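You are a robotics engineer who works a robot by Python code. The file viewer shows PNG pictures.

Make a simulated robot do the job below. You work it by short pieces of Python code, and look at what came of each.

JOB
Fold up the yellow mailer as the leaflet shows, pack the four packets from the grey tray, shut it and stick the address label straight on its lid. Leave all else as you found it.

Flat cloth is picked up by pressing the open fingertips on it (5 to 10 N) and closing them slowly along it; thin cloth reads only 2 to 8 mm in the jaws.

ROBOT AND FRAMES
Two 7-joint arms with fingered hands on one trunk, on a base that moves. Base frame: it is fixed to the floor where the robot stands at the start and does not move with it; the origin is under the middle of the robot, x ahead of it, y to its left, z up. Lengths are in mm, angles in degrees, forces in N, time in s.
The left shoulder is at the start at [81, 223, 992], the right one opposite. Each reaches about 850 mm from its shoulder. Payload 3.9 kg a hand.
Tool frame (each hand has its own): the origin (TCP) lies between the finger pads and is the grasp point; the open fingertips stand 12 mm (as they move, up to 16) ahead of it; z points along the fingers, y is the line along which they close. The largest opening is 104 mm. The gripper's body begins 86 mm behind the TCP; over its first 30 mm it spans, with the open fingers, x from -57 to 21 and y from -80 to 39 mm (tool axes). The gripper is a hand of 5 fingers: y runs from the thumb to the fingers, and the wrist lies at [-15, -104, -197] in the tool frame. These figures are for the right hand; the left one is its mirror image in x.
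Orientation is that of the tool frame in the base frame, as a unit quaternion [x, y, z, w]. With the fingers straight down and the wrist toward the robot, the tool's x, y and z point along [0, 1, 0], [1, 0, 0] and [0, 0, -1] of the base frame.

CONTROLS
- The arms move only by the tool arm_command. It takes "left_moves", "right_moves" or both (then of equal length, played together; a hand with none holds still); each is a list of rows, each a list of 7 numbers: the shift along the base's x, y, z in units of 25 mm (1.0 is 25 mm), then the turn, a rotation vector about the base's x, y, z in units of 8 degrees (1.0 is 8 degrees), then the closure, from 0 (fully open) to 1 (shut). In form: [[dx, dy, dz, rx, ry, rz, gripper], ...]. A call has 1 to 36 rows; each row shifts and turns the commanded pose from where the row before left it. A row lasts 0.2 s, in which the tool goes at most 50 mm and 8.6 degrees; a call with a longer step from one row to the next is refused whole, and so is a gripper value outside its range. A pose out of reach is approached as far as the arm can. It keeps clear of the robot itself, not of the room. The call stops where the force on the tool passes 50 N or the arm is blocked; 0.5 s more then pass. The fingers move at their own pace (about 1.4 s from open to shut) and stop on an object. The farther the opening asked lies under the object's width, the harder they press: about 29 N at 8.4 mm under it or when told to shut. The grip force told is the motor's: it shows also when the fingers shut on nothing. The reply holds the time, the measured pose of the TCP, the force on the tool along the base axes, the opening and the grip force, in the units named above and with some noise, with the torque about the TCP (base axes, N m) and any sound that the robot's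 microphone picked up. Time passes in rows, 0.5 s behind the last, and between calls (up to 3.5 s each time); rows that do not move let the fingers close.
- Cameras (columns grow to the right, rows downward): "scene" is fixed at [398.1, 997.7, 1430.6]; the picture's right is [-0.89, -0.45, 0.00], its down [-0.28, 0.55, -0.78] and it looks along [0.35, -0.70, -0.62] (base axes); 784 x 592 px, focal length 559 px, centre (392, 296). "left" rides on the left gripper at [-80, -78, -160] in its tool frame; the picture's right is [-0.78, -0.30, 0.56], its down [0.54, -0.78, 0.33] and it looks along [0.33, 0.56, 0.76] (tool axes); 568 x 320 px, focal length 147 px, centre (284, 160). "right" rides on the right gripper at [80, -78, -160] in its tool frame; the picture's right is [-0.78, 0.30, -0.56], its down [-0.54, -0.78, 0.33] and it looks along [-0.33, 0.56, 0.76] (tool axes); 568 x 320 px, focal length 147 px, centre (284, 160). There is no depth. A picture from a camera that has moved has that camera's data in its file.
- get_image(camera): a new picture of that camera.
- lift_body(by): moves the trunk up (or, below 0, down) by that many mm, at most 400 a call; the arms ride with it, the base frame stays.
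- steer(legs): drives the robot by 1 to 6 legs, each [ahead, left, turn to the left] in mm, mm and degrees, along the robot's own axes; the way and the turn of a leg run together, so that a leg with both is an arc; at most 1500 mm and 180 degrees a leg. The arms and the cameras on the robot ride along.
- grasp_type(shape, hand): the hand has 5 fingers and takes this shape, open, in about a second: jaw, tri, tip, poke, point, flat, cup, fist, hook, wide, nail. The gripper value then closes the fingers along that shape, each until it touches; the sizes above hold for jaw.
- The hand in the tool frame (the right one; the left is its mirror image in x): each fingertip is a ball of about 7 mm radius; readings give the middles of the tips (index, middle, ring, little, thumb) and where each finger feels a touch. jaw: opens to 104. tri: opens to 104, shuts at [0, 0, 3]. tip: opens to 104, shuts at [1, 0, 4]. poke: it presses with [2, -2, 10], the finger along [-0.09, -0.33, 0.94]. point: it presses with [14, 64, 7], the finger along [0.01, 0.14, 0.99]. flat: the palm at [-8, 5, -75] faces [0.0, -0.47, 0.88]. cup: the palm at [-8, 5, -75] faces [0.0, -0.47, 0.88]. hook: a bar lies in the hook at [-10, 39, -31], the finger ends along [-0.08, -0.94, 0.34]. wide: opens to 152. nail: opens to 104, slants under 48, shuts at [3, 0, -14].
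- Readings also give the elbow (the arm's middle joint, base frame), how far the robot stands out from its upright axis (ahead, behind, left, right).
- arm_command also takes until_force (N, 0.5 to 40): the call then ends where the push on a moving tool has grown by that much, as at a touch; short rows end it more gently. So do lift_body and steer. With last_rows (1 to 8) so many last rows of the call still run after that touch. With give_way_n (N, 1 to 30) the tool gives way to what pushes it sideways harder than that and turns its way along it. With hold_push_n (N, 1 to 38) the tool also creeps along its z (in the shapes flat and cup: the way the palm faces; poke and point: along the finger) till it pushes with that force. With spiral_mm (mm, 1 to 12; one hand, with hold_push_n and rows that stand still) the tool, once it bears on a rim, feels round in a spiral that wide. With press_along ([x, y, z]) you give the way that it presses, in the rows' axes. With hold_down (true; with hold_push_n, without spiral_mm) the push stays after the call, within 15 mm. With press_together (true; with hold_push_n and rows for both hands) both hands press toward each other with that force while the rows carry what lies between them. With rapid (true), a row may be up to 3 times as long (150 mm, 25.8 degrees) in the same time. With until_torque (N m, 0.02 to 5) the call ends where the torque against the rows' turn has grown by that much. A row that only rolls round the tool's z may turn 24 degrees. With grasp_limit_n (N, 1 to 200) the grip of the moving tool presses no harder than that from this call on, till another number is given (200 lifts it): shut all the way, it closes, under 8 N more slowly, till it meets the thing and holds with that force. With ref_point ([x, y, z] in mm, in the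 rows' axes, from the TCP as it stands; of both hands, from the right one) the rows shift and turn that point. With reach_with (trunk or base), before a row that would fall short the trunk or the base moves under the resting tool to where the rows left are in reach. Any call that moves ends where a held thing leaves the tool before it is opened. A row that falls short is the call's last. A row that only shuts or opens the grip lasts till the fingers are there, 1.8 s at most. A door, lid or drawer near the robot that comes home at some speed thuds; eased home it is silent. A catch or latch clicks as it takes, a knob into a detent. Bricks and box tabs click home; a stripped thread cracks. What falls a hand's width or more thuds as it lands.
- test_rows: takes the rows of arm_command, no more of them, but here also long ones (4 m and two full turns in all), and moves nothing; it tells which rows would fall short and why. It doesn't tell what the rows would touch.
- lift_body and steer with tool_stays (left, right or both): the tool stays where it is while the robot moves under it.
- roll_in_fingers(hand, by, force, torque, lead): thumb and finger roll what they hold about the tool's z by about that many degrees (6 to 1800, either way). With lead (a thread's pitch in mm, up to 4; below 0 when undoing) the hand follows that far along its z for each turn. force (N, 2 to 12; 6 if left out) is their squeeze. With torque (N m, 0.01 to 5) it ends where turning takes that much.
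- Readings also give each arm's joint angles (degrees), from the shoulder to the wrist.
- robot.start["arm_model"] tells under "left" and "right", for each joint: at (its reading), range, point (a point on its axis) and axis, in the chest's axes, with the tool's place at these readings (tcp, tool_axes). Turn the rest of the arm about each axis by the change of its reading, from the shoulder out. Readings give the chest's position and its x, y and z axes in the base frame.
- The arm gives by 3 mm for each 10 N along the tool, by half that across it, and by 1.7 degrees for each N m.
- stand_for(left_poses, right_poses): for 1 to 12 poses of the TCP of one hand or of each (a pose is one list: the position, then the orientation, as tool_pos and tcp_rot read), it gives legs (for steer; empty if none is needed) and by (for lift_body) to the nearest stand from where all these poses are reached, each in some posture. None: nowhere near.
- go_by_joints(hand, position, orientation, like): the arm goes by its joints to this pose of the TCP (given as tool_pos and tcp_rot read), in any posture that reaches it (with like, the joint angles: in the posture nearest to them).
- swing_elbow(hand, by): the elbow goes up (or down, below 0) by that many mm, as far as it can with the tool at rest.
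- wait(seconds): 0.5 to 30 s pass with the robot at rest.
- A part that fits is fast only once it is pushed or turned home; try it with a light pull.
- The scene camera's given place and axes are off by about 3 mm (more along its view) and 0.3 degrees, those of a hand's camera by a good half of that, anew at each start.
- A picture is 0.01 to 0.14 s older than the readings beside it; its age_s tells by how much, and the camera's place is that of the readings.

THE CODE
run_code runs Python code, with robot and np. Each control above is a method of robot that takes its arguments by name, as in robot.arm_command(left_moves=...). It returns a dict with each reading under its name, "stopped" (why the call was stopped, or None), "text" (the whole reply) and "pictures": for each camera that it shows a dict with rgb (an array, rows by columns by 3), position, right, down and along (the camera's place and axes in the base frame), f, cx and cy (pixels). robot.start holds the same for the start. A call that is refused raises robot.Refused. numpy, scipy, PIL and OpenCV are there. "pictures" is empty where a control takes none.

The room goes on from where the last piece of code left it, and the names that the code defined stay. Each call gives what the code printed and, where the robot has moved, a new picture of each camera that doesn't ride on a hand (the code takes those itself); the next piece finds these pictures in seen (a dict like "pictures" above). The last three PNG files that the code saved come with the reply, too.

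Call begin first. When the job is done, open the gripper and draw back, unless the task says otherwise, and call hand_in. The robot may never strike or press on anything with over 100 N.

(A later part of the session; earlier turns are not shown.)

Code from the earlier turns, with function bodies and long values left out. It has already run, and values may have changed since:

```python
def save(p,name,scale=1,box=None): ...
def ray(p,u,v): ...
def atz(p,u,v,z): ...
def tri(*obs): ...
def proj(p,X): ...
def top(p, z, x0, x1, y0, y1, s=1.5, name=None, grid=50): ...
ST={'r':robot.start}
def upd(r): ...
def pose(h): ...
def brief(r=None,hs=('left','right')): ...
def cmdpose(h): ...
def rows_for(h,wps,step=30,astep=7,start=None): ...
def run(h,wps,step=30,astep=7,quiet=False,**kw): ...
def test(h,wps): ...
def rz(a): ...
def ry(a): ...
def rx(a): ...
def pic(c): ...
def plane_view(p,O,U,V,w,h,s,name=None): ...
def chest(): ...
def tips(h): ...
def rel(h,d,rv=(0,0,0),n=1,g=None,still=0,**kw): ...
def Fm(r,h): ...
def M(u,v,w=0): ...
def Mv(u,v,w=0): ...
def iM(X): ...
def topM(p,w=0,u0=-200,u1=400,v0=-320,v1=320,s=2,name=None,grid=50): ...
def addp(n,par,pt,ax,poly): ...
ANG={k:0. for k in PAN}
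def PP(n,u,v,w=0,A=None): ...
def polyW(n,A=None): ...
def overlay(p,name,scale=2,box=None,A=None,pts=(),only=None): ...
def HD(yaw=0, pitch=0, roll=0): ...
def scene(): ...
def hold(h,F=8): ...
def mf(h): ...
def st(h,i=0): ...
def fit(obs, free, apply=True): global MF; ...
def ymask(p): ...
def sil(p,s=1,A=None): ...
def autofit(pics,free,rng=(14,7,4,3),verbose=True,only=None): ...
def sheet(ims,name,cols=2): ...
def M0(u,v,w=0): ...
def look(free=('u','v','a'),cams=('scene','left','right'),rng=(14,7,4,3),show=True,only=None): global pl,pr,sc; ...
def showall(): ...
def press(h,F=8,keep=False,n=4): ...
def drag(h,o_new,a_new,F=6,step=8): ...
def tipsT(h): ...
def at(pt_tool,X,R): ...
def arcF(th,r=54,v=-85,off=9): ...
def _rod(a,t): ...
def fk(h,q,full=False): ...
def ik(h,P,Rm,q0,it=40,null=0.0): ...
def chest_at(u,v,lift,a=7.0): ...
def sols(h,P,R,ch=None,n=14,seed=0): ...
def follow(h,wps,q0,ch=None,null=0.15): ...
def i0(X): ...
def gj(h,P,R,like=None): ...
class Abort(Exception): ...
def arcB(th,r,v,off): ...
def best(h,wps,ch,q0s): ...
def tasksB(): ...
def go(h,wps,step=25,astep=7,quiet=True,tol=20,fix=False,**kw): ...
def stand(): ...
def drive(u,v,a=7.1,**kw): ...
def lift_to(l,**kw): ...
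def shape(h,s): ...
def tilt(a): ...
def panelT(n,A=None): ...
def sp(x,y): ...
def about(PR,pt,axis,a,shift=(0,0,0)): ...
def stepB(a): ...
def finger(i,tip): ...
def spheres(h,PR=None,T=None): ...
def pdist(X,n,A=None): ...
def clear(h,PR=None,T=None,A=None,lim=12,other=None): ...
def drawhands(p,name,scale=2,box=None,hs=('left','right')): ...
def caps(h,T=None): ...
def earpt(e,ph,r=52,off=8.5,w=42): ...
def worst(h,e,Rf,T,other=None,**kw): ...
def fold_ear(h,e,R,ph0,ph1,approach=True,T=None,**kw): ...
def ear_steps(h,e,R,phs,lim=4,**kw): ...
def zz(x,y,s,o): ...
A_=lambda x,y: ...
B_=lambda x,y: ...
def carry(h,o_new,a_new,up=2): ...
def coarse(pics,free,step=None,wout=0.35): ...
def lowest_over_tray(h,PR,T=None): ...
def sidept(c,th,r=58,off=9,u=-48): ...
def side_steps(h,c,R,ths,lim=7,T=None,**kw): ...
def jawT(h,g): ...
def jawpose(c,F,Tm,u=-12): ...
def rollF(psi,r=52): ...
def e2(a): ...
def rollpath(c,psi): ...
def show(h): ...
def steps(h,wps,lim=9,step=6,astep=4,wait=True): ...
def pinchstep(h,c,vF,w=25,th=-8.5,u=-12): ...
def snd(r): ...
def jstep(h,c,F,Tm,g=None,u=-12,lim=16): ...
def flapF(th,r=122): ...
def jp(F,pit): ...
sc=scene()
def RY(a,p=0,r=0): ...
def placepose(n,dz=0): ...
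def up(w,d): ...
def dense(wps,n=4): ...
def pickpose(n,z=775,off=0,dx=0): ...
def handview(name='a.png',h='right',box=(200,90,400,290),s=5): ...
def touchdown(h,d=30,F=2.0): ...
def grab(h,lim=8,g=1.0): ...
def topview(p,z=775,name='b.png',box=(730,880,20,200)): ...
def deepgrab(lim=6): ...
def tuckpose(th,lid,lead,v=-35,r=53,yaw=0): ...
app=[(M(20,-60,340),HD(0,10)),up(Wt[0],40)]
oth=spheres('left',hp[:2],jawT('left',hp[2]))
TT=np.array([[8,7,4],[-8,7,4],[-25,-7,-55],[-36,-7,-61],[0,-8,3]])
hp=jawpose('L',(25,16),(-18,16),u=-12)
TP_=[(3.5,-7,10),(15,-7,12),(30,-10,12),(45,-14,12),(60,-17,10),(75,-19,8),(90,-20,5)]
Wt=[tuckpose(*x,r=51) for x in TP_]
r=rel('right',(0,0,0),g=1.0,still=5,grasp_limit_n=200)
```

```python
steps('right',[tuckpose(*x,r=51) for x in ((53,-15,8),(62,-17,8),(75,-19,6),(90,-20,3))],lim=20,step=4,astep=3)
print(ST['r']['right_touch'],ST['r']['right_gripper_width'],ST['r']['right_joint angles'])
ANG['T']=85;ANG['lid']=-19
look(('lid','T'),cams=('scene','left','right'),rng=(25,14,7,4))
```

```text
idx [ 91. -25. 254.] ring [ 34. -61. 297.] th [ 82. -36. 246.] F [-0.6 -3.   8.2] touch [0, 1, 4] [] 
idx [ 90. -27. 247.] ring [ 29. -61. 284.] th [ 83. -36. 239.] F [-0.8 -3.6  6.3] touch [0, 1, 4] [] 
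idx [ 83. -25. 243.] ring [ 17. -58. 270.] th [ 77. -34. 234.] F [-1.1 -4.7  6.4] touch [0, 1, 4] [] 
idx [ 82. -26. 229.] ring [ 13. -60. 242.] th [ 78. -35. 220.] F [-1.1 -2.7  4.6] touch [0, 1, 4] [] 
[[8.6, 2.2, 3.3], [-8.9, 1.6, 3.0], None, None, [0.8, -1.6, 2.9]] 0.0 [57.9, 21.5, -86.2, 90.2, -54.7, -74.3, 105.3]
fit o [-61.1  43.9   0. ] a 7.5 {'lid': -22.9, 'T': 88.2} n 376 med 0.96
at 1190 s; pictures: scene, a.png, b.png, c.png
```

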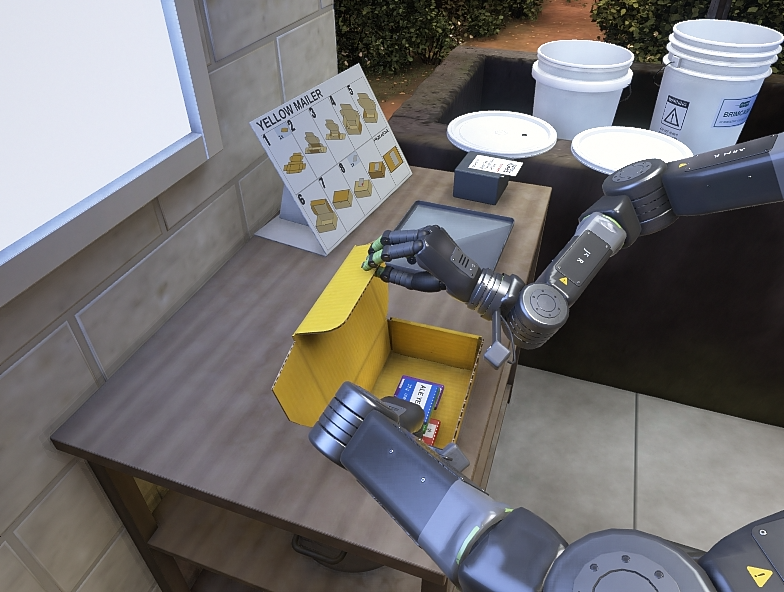

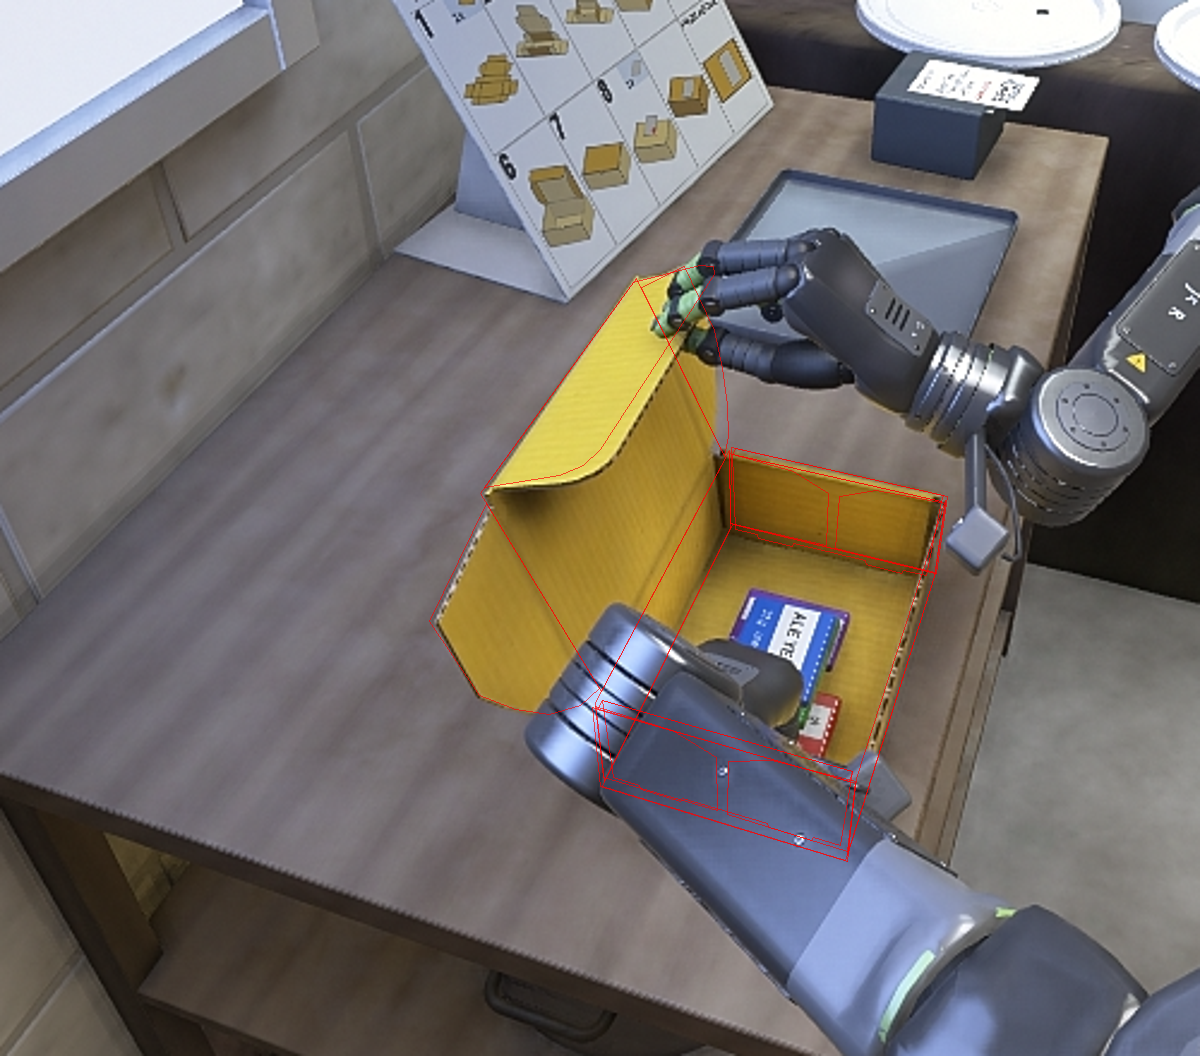

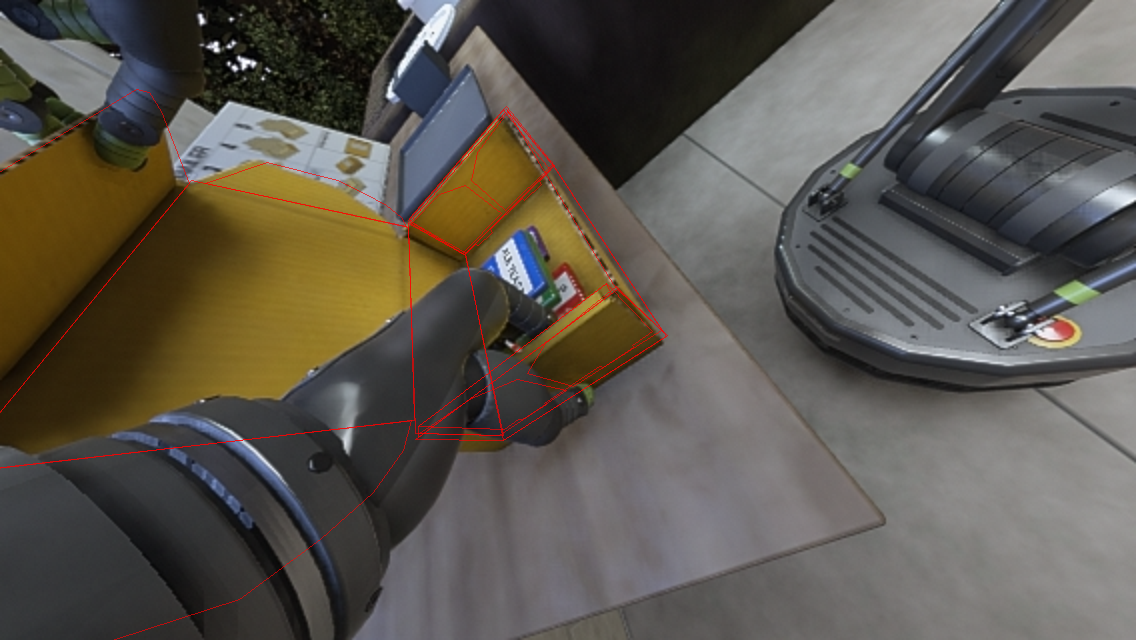

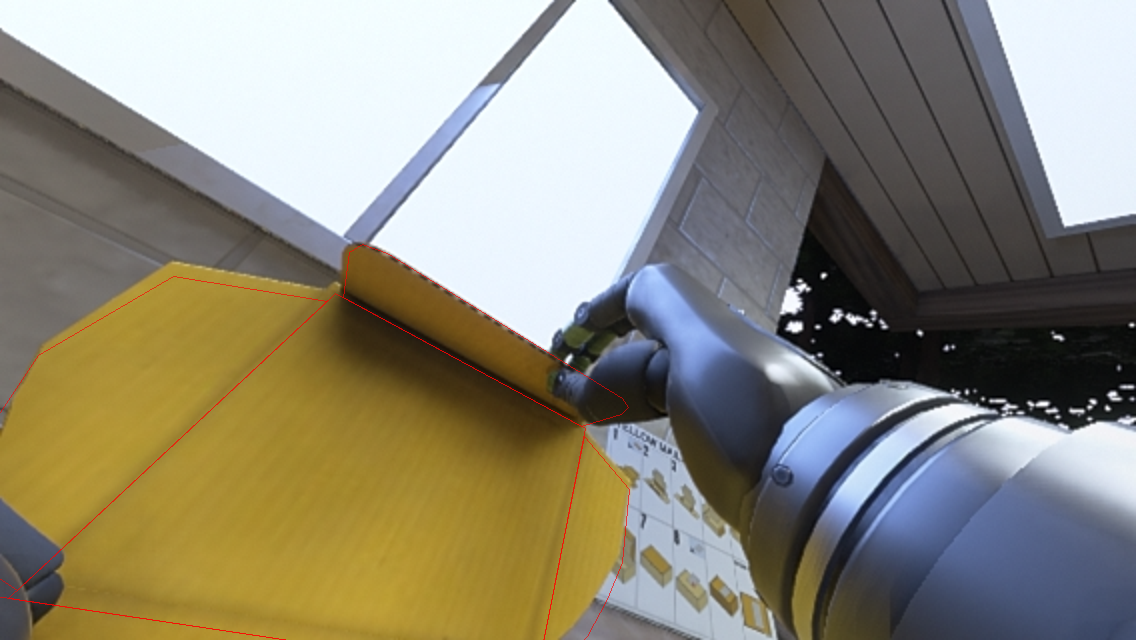

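```python
TP2=((105,-23,-3),(120,-26,-14),(136,-28,-26))
W2=[tuckpose(*x,r=51) for x in TP2]
for x,w in zip(TP2,W2): print(x,iM(w[0]).round(),{k:v for k,v in clear('right',w,A={'T':x[0],'lid':x[1]},other=spheres('left'),lim=20).items()})
print(test('right',W2)[:100])
steps('right',W2,lim=12,step=4,astep=3)
print(ST['r']['right_touch'],ST['r']['right_gripper_width'],ST['r']['right_joint angles'])
ANG['T']=135;ANG['lid']=-28
look(('lid','T'),cams=('scene','left','right'),rng=(14,7,4))
```

```text
(105, -23, -3) [ 80. -35. 213.] {'T:t4': -4, 'T:t0': -4, 'T:t1': -4, 'T:f0': 10, 'T:thumb': 12, 'T:f1': 14, 'hands:cam/palm': 71}
(120, -26, -14) [ 87. -35. 199.] {'T:t4': -4, 'T:t0': -4, 'T:t1': -4, 'T:thumb': 9, 'T:f0': 13, 'T:f1': 16, 'hands:cam/palm': 58}
(136, -28, -26) [ 93. -35. 184.] {'T:t4': -5, 'T:t0': -4, 'T:t1': -4, 'T:thumb': 6, 'T:f0': 15, 'T:f1': 17, 'F:wrist': 20, 'hands:cam/palm': 45}
every row is in reach
right fingertips at the last pose, as now bent (base frame): [[719.0, 473.0, 9
idx [ 85. -25. 219.] ring [ 15. -59. 225.] th [ 82. -34. 210.] F [-0.8 -3.2  4.8] touch [0, 1, 4] [] 
idx [ 92. -26. 205.] ring [ 22. -58. 209.] th [ 90. -33. 193.] F [-0.1 -2.8  7.1] touch [0, 1, 4] [] 
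idx [ 98. -24. 197.] ring [ 27. -59. 197.] th [ 96. -33. 184.] F [ 4.1 -2.1 14.4] touch [0, 1, 4] [] 
Traceback (most recent call last):
  File "code145", line 5, in <module>
    steps('right',W2,lim=12,step=4,astep=3)
    ~~~~~^^^^^^^^^^^^^^^^^^^^^^^^^^^^^^^^^^
  File "code83", line 9, in steps
    if np.linalg.norm(mf(h))>lim: raise Abort('force')
                                  ^^^^^^^^^^^^^^^^^^^^
Abort: force
at 1195 s; pictures: scene
```

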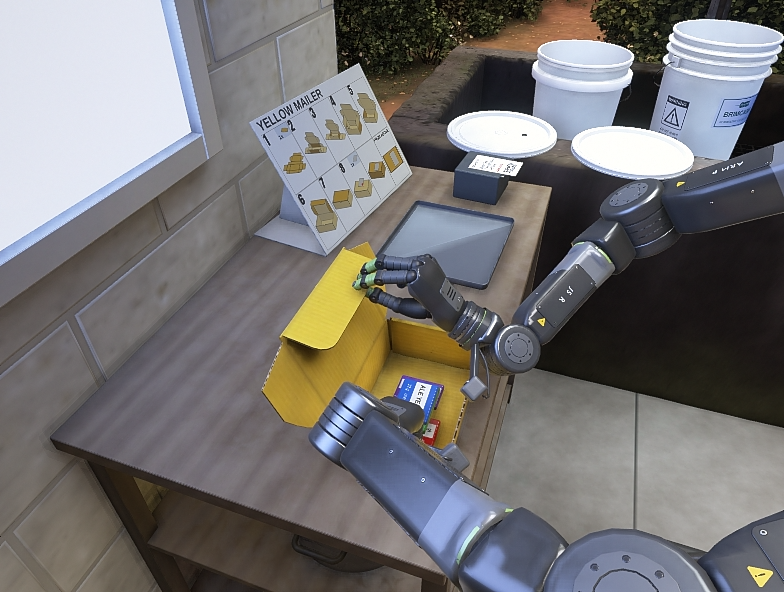

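```python
ANG['T']=128;ANG['lid']=-28
look(('lid','T'),cams=('scene','left','right'),rng=(14,7,4),show=False);overlay(sc,'d.png',2.4,(90,130,590,570))
print(ST['r']['right_touch'])
def resync(h):
    # bring the commanded pose to the measured one by undoing the spring offset
    pass
steps('right',[tuckpose(*x,r=51) for x in ((120,-24,-16),(104,-17,-8))],lim=20,step=4,astep=3)
r=rel('right',(0,0,0),g=0.7,still=4);show('right')
P,R=pose('right')
go('right',[(P+R.apply([0,0,-45]),R)],step=8);show('right')
ANG['T']=100;ANG['lid']=-12
look(('u','v','a','lid','T'),cams=('scene','left','right'),rng=(25,14,7,4))
```

```text
fit o [-61.1  43.9   0. ] a 7.5 {'lid': -24.4, 'T': 130.5} n 271 med 1.13
[[9.5, 1.4, 5.0], [-4.9, 4.1, 10.1], None, None, [1.0, -4.0, -4.0]]
idx [ 85. -25. 203.] ring [ 15. -60. 207.] th [ 82. -33. 191.] F [ 3.5 -0.6 13.9] touch [0, 1, 4] [] 
idx [ 70. -27. 214.] ring [ -0. -60. 221.] th [ 67. -34. 202.] F [0.4 1.  4.7] touch [0, 1, 4] [] 
idx [ 74. -25. 231.] ring [ 10. -59. 216.] th [ 62. -35. 186.] F [-0.1 -0.2  0.8] touch [] [] 
idx [ 30. -26. 233.] ring [-34. -60. 219.] th [ 19. -35. 188.] F [ 0.1 -0.1  0.3] touch [] [] 
fit o [-59.6  43.6   0. ] a 8.8 {'lid': -13.6, 'T': 93.8} n 413 med 0.58
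at 1204 s; pictures: scene, a.png, b.png, c.png
```

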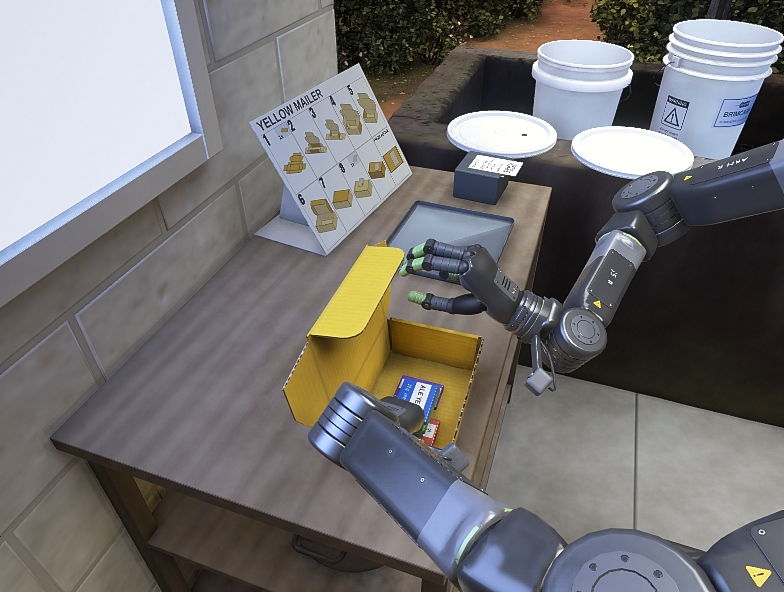

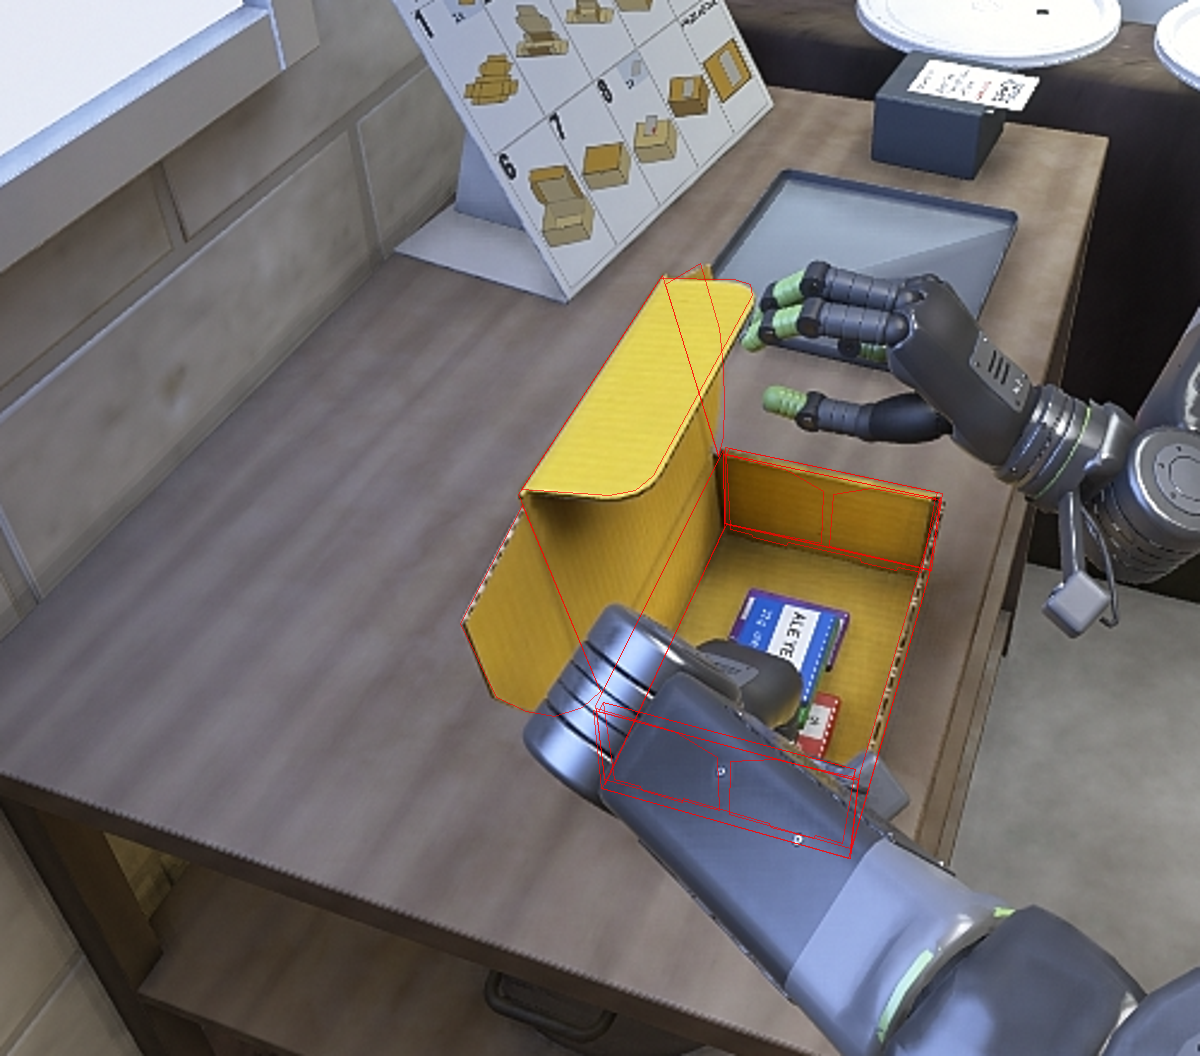

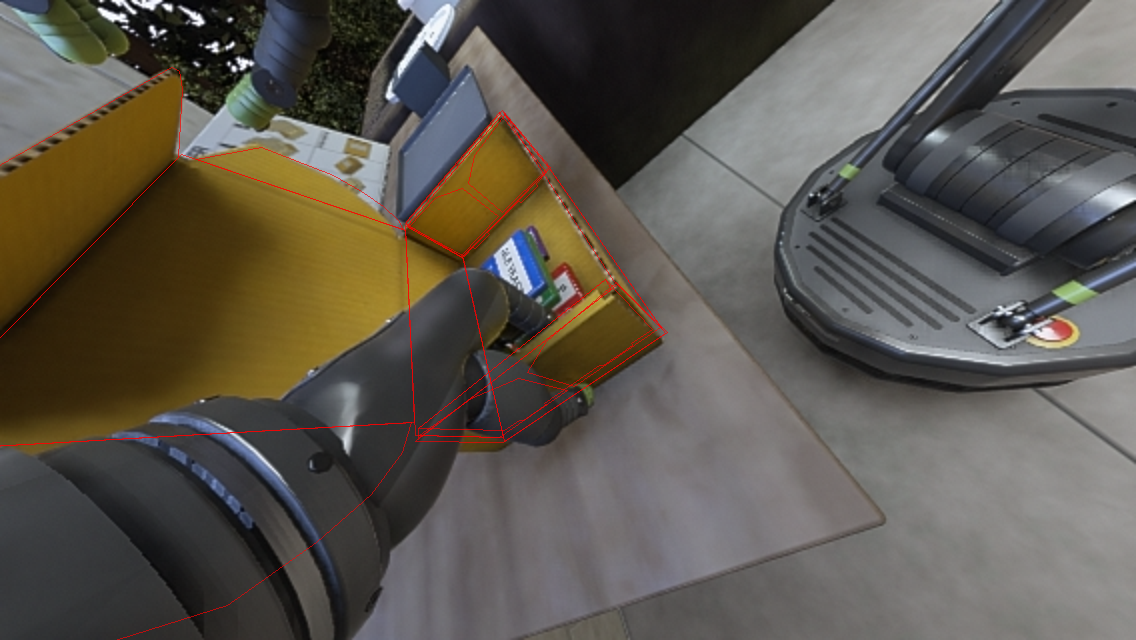

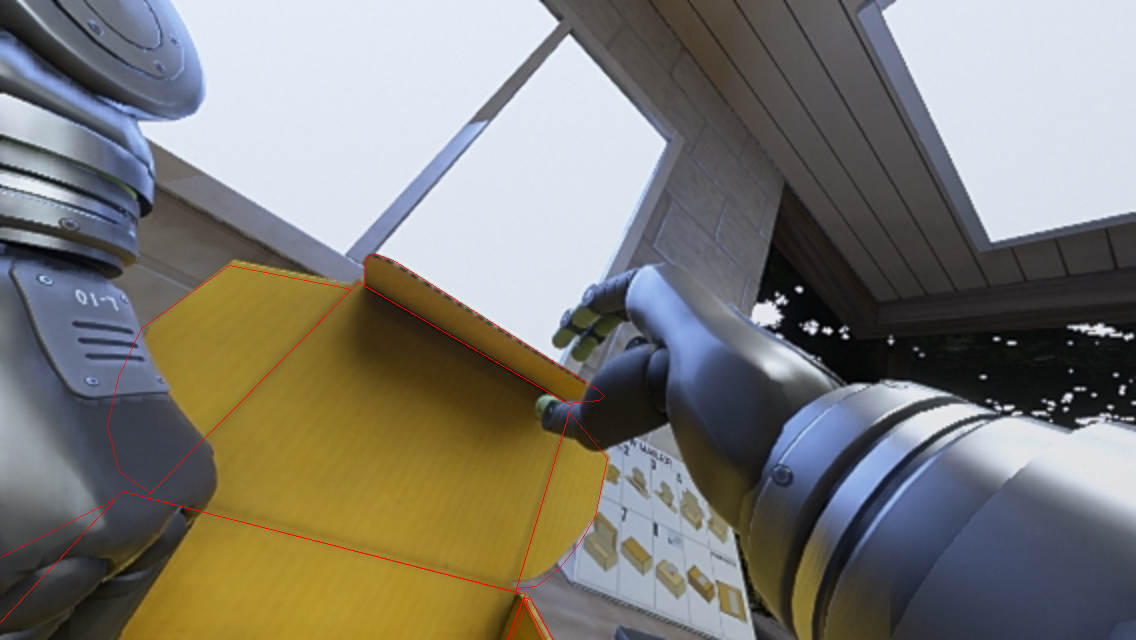

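```python
P,R=pose('right')
go('right',[(P+Mv(-40,0,30),HD(0,65)),(M(-30,-35,260),HD(0,45))],step=15)
shape('right','point');rel('right',(0,0,0),g=0,still=2);T=tipsT('right')[0]
Rp=HD(0,42)
def tuckpush(th,lid,off=8.5,r=54,v=-20,R=Rp): return at(T,PP('T',291+r,v,-off,{**ANG,'T':th,'lid':lid}),R)
TP3=((94,-14),(110,-14),(125,-16),(135,-18),(141,-19),(146,-20))
for x in TP3: print(x,clear('right',tuckpush(*x),A={'T':x[0],'lid':x[1]},other=spheres('left'),lim=15))
go('right',[tuckpush(94,-14,off=30),tuckpush(94,-14,off=12)],step=12,fix=True)
steps('right',[tuckpush(*x) for x in TP3[1:4]],lim=8,step=4)
ANG['T']=133;ANG['lid']=-20
look(('lid','T'),cams=('scene','left','right'),rng=(14,7,4))
```

```text
(94, -14) {'T:t0': -1, 'T:f0': 9, 'hands:thumb/palm': 119}
(110, -14) {'T:t0': -1, 'T:f0': 12, 'hands:thumb/palm': 109}
(125, -16) {'T:t0': -1, 'hands:thumb/palm': 101}
(135, -18) {'T:t0': -1, 'hands:thumb/palm': 96}
(141, -19) {'T:t0': -1, 'hands:thumb/palm': 92}
(146, -20) {'T:t0': -1, 'hands:thumb/palm': 90}
idx [ 59. -20. 212.] ring [-38. -59. 210.] th [ 17. -17. 212.] F [-0.3  0.6  1.9] touch [0] [] 
idx [ 65. -17. 203.] ring [-34. -56. 200.] th [ 22. -14. 201.] F [-0.7 -1.6  2.4] touch [0] [] 
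idx [ 71. -18. 194.] ring [-26. -57. 191.] th [ 29. -14. 192.] F [-1.3 -0.6  4.6] touch [0] [] 
fit o [-59.6  43.6   0. ] a 8.8 {'lid': -15.7, 'T': 139.2} n 424 med 0.69
at 1216 s; pictures: scene, a.png, b.png, c.png
```

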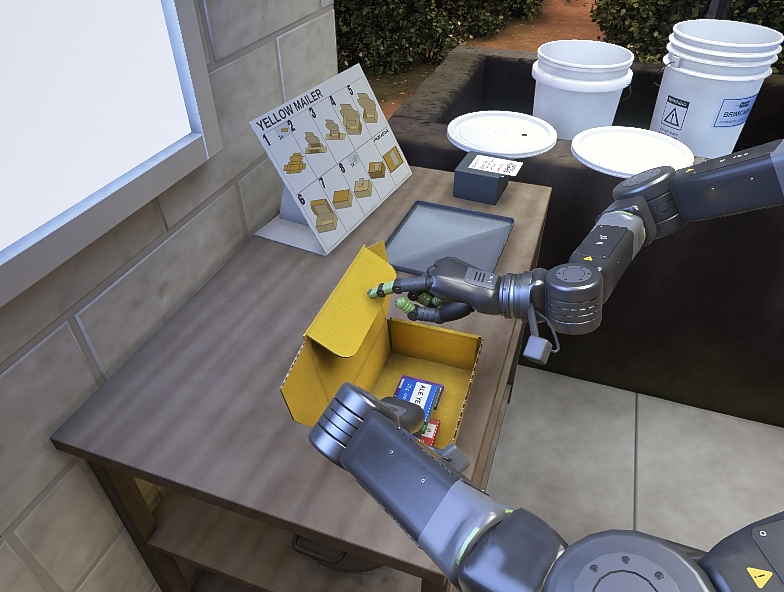

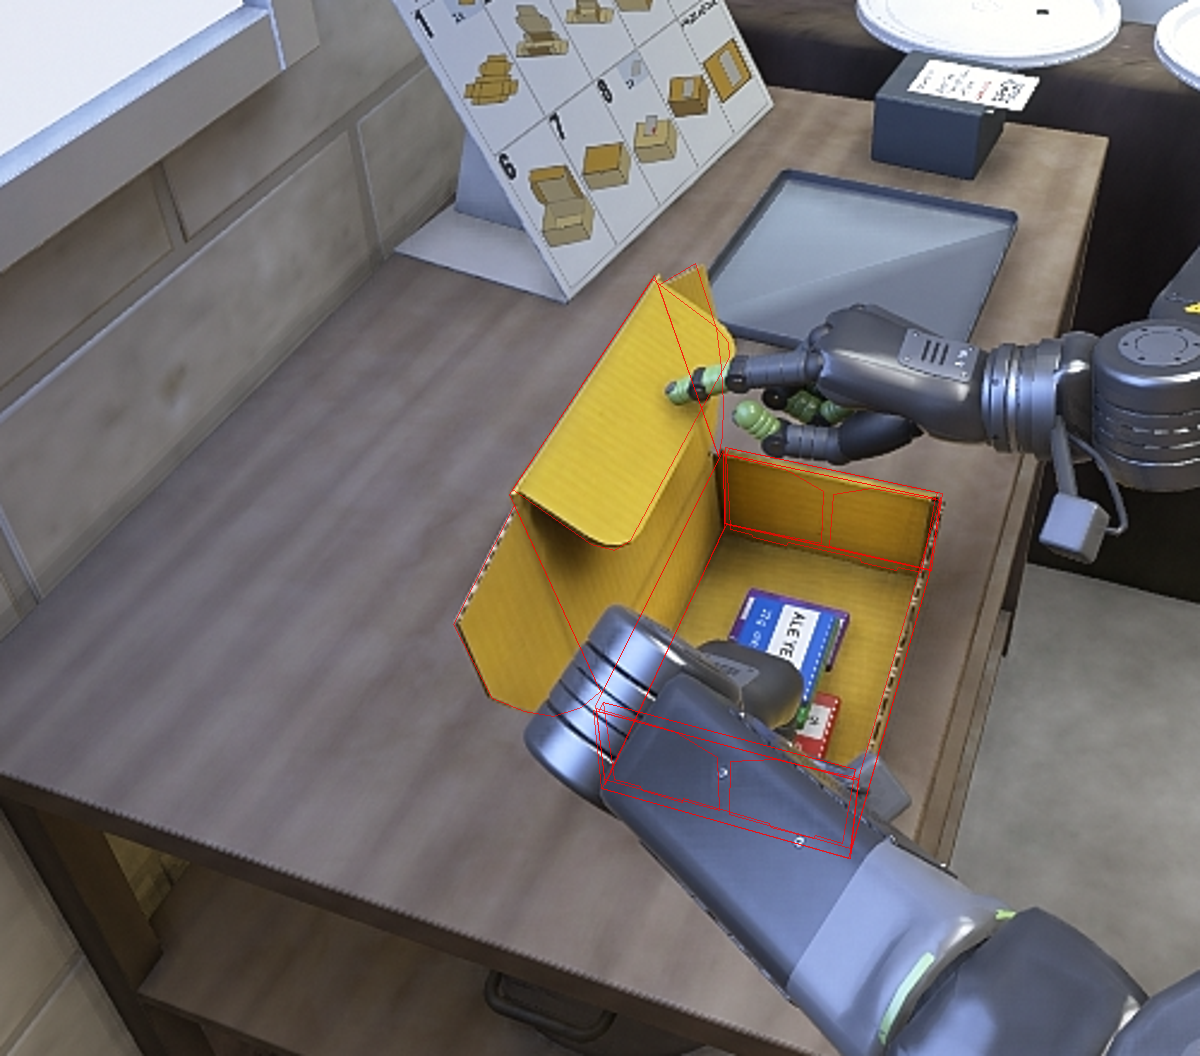

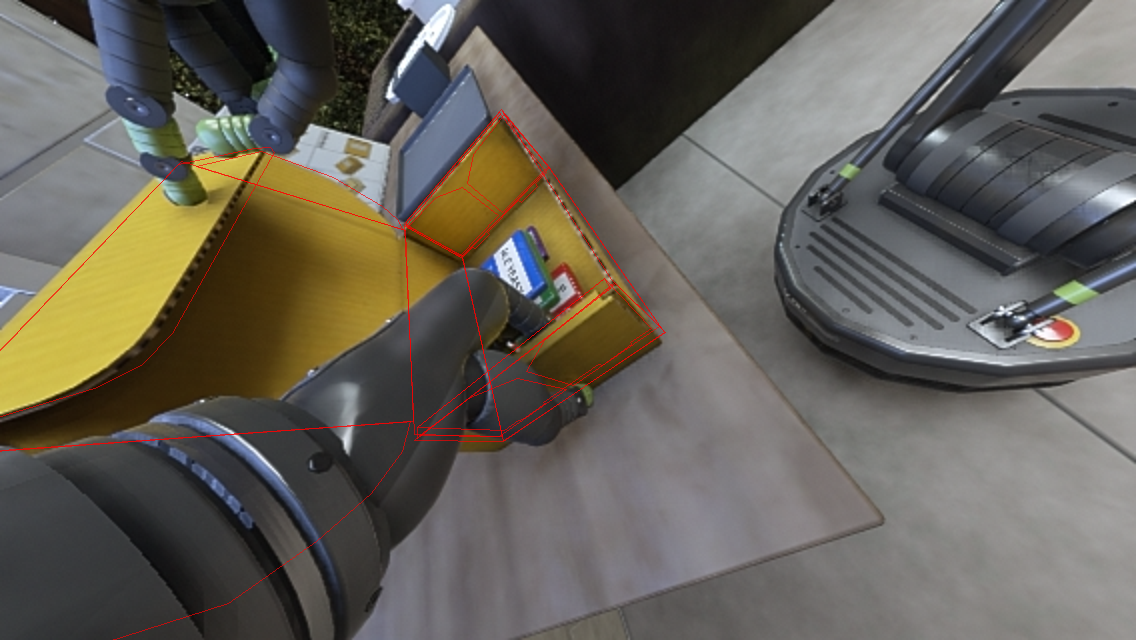

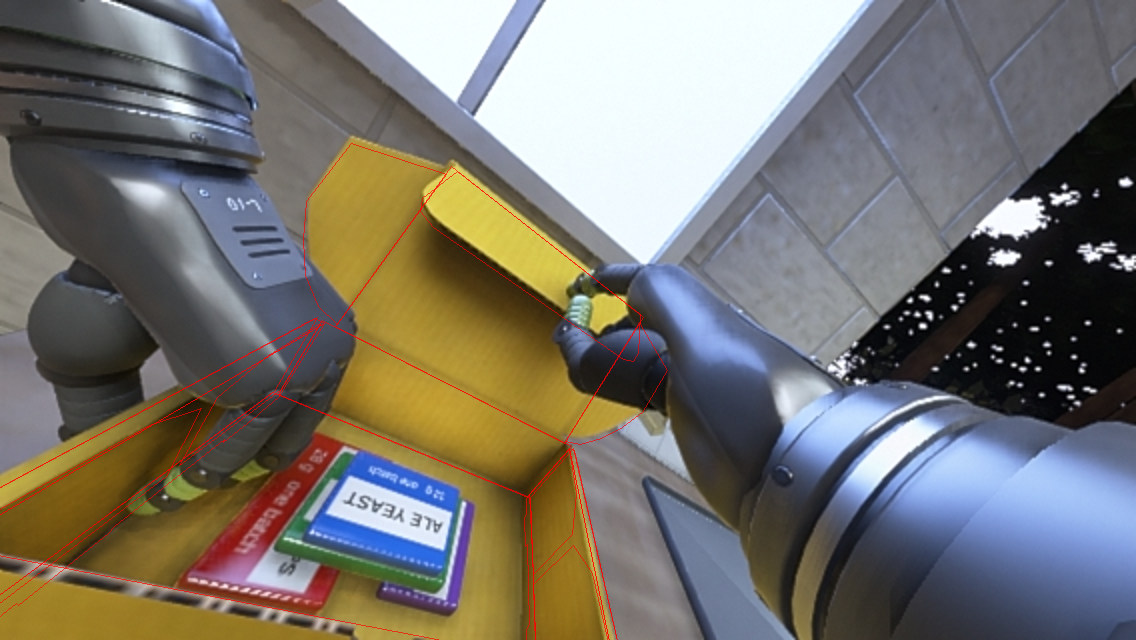

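```python
try: steps('right',[tuckpush(*x) for x in ((141,-18),(147,-18))],lim=6.5,step=3)
except Abort as e: print(e)
upd(robot.wait(seconds=2));show('right')
ANG['T']=140;look(('lid','T'),cams=('scene','left','right'),rng=(14,7,4),show=False)
go('right',[tuckpush(125,-16),tuckpush(105,-14),tuckpush(100,-14,off=40)],step=6);upd(robot.wait(seconds=1))
ANG['T']=103;ANG['lid']=-14
look(('lid','T'),cams=('scene','left','right'),rng=(14,7,4))
```

```text
idx [ 69. -17. 188.] ring [-28. -58. 185.] th [ 27. -14. 187.] F [-0.2  1.2  5.3] touch [0] [] 
idx [ 74. -20. 186.] ring [-23. -59. 182.] th [ 33. -16. 184.] F [-0.4  0.7  7.9] touch [0] [] 
force
idx [ 75. -19. 186.] ring [-23. -58. 183.] th [ 33. -15. 185.] F [-0.7  0.7  8.4] touch [0] [] 
fit o [-59.6  43.6   0. ] a 8.8 {'lid': -15.0, 'T': 147.5} n 407 med 0.76
fit o [-59.6  43.6   0. ] a 8.8 {'lid': -16.3, 'T': 110.9} n 478 med 0.98
at 1226 s; pictures: scene, a.png, b.png, c.png
```

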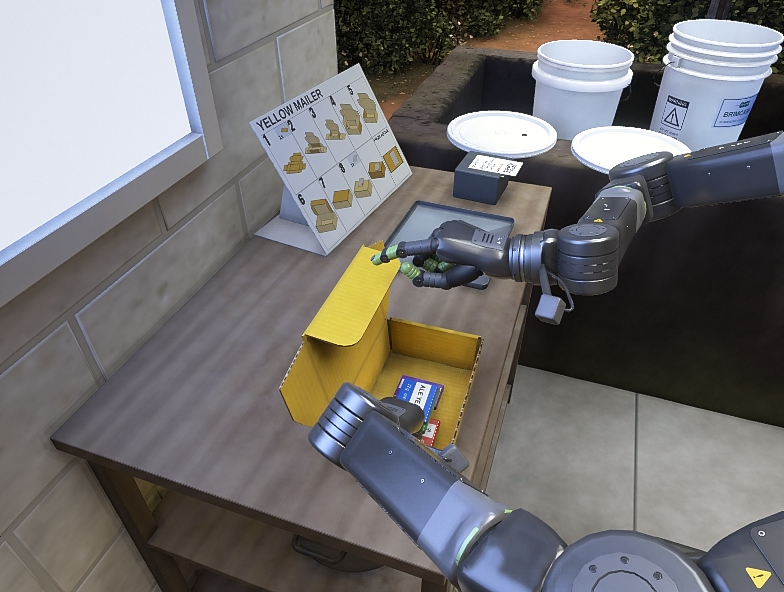

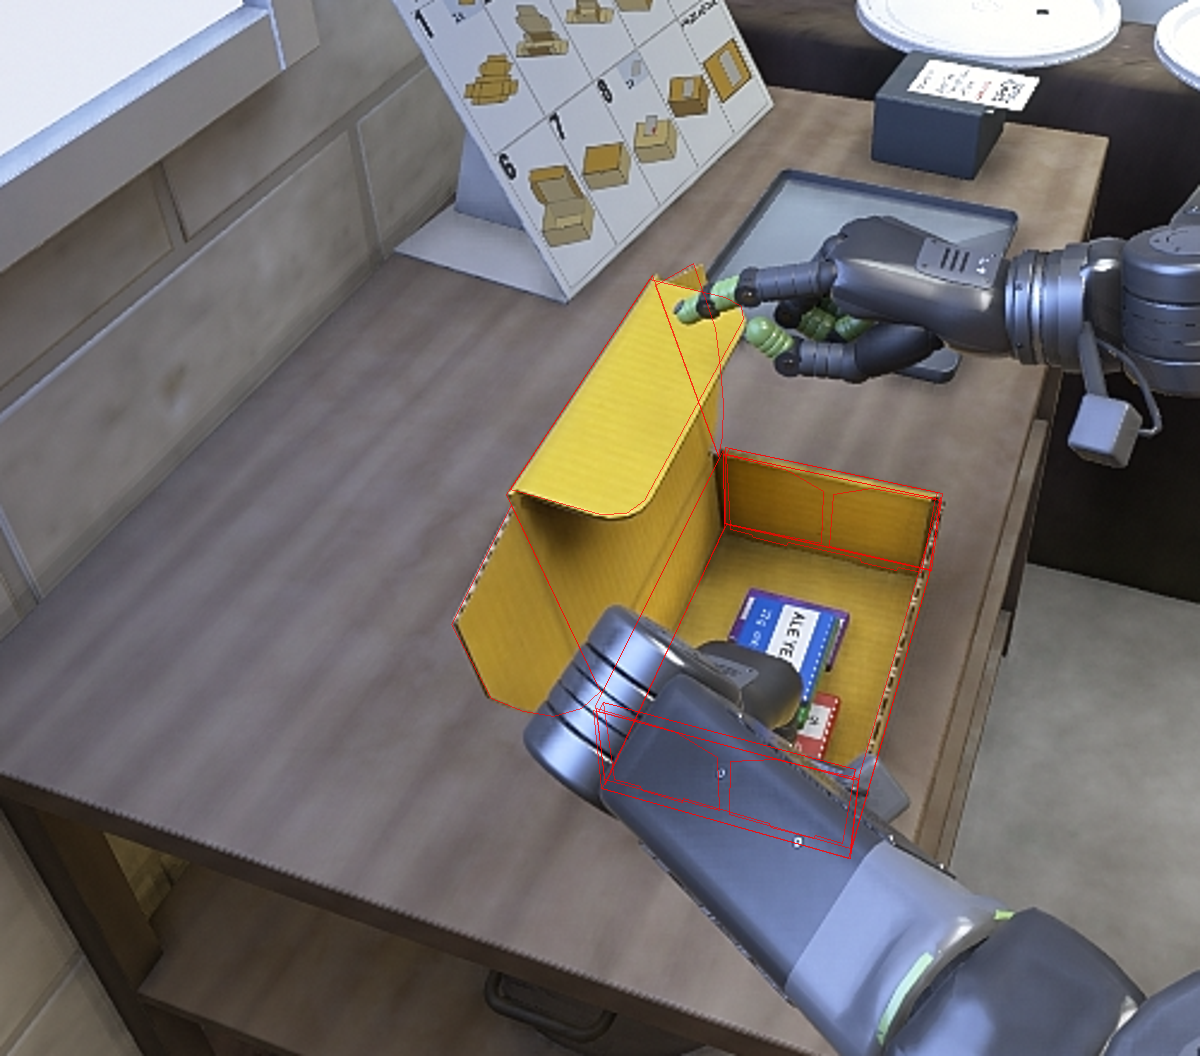

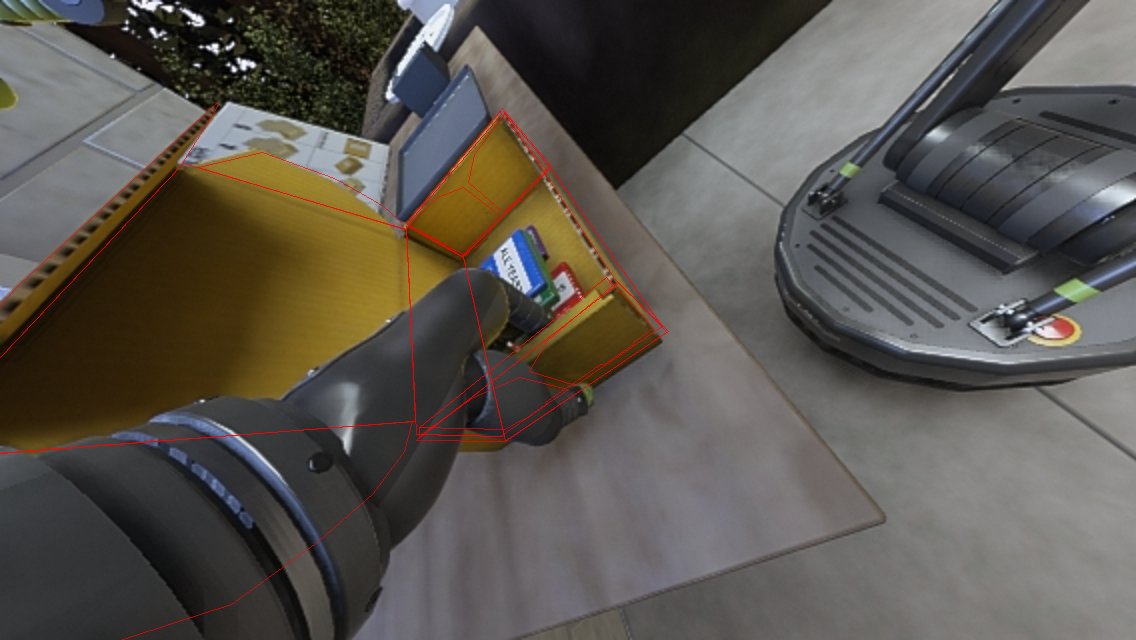

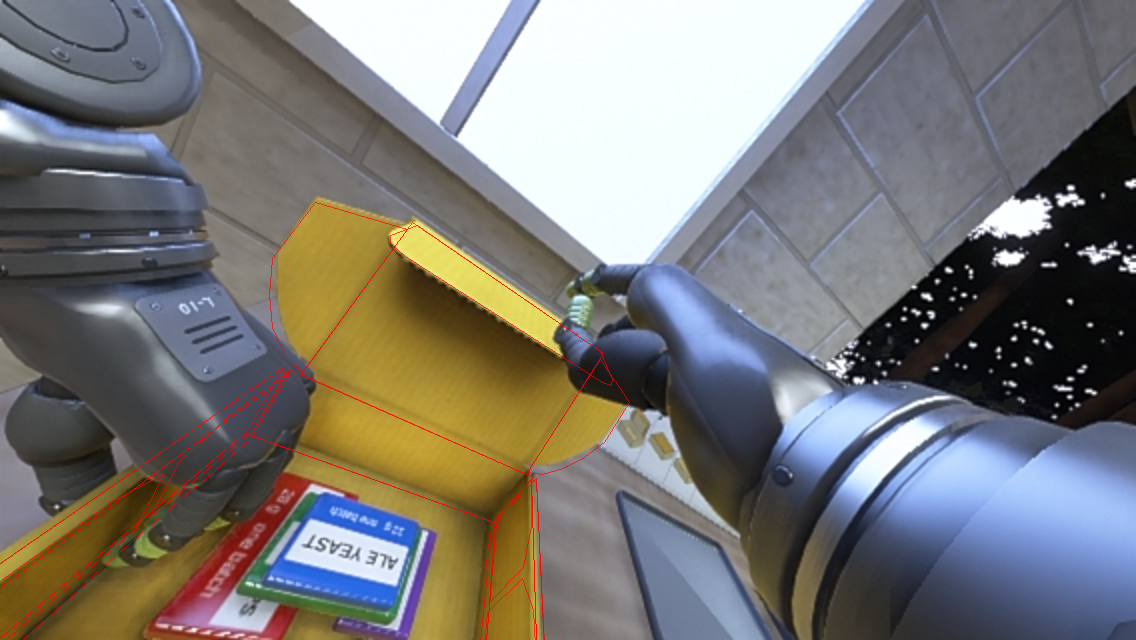

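```python
def dustpt(c,ph,lid,r=49,off=9,uf=214):
    s=1 if c=='L' else -1;return PP('D'+c,uf,s*(105.5+r),-off,{**ANG,'D'+c:ph,'lid':lid})
def lidflex(ph,l0=-16,k=14): return l0+k*np.cos(np.radians(ph))*min(1,max(0,(ph+4)/30))
Rd=HD(90,50);T=tipsT('right')[0]
phs=(-4,10,26,42,58,74,90,102,113)
Wd=[at(T,dustpt('R',ph,lidflex(ph)),Rd) for ph in phs]
appd=[(M(-20,-150,280),HD(45,35)),at(T,M(70,-230,190),Rd),at(T,M(125,-205,140),Rd),at(T,dustpt('R',-4,-16,off=22),Rd)]
for w in appd: print(clear('right',w,lim=20))
for ph,w in zip(phs,Wd): print(ph,iM(w[0]+Rd.apply(T)).round(),clear('right',w,A={'DR':ph,'lid':lidflex(ph)},other=spheres('left'),lim=12))
print(test('right',appd+Wd)[:200]);print(follow('right',dense([pose('right')]+appd+Wd),ST['r']['right_joint angles']),ST['r']['right_joint angles'])
```

```text
{}
{}
{}
{'DR:f0': 9, 'DR:t0': 10}
-4 [ 107. -154.  133.] {'DR:t0': -2, 'DR:f0': -2, 'hands:t0/palm': 237}
10 [  88. -155.  139.] {'DR:t0': 0, 'DR:f0': 3, 'hands:t0/palm': 234}
26 [  67. -153.  141.] {'DR:t0': 0, 'DR:f0': 8, 'hands:t0/palm': 228}
42 [  57. -148.  143.] {'DR:t0': 0, 'hands:t0/palm': 221}
58 [  50. -139.  145.] {'DR:t0': -1, 'hands:t0/palm': 212}
74 [  47. -128.  148.] {'DR:t0': 0, 'hands:t0/palm': 201}
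90 [  48. -114.  151.] {'DR:t0': 0, 'hands:t0/palm': 189}
102 [  52. -104.  153.] {'DR:t0': 0, 'hands:t0/palm': 180}
113 [ 56. -95. 153.] {'DR:t0': 0, 'hands:t0/palm': 171}
right hand would fall short: row 2, 3, 4, 5, 6, 7, 8, 9, 10, 11, 12, 13 (row 2: the arm is stretched; short by 55.0 mm and 12.0 degrees; the last pose is in reach with the trunk moved by -150.0 mm; wi
(5.6, 157.4, array([  58.2,   13. ,   -6.5,   22. ,   97.2,  -99.3, -102.4])) [57.8, 25.5, -75.3, 110.8, -15.4, -79.9, 78.0]
at 1226 s; pictures: scene
```

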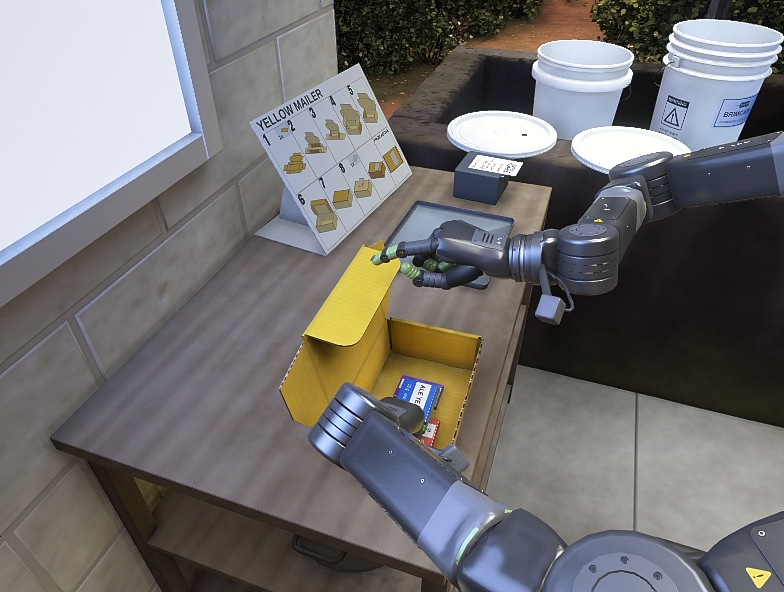

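```python
TLp=T*[-1,1,1]
def dustpath(c,yaw,pit,Tt):
    s=1 if c=='L' else -1;Rd=HD(-s*yaw,pit)
    a=[at(Tt,M(70,s*230,190),Rd),at(Tt,M(125,s*205,140),Rd),at(Tt,dustpt(c,-4,-16,off=22),Rd)]
    return a,[at(Tt,dustpt(c,ph,lidflex(ph)),Rd) for ph in phs]
for (bu,bv,l) in ((-500,45,120),(-500,45,60),(-500,0,120),(-500,-30,100)):
  ch=chest_at(bu,bv,l)
  for yaw,pit in ((90,35),(80,35),(80,20),(90,15)):
    a,w=dustpath('R',yaw,pit,T);f=follow('right',dense([a[0]]+a+w,2),[75,35,-60,60,90,-80,-70],ch)
    cl=min(v for ph,x in zip(phs,w) for k,v in clear('right',x,A={'DR':ph,'lid':lidflex(ph)},lim=40).items() if k!='DR:t0')
    print(bu,bv,l,yaw,pit,f[:2],f[2].round(),cl)
```

```text
-500 45 120 90 35 (0.0, 91.5) [  77.   12.   -5.    2.   78. -111. -107.] -5
-500 45 120 80 35 (24.1, 0.0) [ 38.  33. -19.  83. 106. -76. -67.] -7
-500 45 120 80 20 (29.2, 0.0) [ 51.  42. -36.  88. 103. -73. -56.] -9
-500 45 120 90 15 (20.5, 0.0) [ 62.  40. -47.  79. 108. -80. -64.] -7
-500 45 60 90 35 (14.5, 0.0) [ 54.  36. -25.  82. 115. -84. -65.] -5
-500 45 60 80 35 (26.0, 0.0) [ 45.  38. -18.  94. 108. -76. -56.] -7
-500 45 60 80 20 (28.0, 0.0) [ 60.  46. -36.  96. 106. -74. -46.] -9
-500 45 60 90 15 (18.3, 0.0) [ 73.  44. -48.  87. 112. -81. -55.] -7
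-500 0 120 90 35 (16.3, 0.1) [ 48.  28. -28.  73. 109. -81. -72.] -5
-500 0 120 80 35 (29.5, 0.0) [ 39.  30. -22.  86. 102. -72. -63.] -7
-500 0 120 80 20 (33.6, 0.0) [ 52.  38. -39.  90.  99. -70. -51.] -9
-500 0 120 90 15 (24.9, 0.0) [ 63.  35. -49.  80. 105. -77. -59.] -7
-500 -30 100 90 35 (21.2, 0.0) [ 50.  26. -30.  77. 107. -78. -67.] -5
-500 -30 100 80 35 (33.2, 0.0) [ 42.  29. -25.  90. 100. -69. -57.] -7
-500 -30 100 80 20 (35.9, 0.0) [ 56.  36. -42.  93.  97. -68. -45.] -9
-500 -30 100 90 15 (26.8, 0.0) [ 67.  33. -50.  83. 104. -76. -54.] -7
at 1226 s; pictures: none, as the robot has not moved
```

```python
go('right',[(M(-60,-120,270),HD(30,35)),(M(-60,-290,230),HD(70,35))],step=25)
drive(-505,20,tool_stays='left');lift_to(100,tool_stays='left')
show('left');print(iM(pose('right')[0]),ST['r']['left_joint angles'],ST['r']['right_joint angles'])
r=rel('left',(0,0,0),g=1.0,still=3,grasp_limit_n=25)
r=upd(robot.arm_command(left_moves=[[0,0,0,0,0,0,1.0]]*8,hold_push_n=18,press_along=[0,0,-1],hold_down=True));show('left');print(snd(r))
look(('u','v','a','lid','T','DR','DL'),cams=('scene','left','right'))
```

```text
stand (array([-504.1,   19.8]), 7.0, [-295.0, 96.0]) None
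lift [-225.0, 166.0] None
idx [-19. 107.  14.] ring [ 14. 105.  18.] th [-12. 126.  15.] F [-1.1  0.5 12.3] touch [0, 1, 2, 3, 4] [] 
[  34.9 -312.5  158.1] [76.5, 50.8, -87.9, 102.6, 103.0, -53.3, -51.0] [32.1, 44.4, 1.6, 87.6, 110.0, -84.6, -60.8]
idx [-15. 108.  11.] ring [ 14. 106.  17.] th [-12. 126.  13.] F [-2.7  1.5 16.8] touch [0, 1, 2, 3, 4] [] 
[]
fit o [-58.8  42.5   0. ] a 8.6 {'lid': -16.1, 'T': 111.0, 'DR': 1.5, 'DL': -6.5} n 599 med 0.78
at 1238 s; pictures: scene, a.png, b.png, c.png
```

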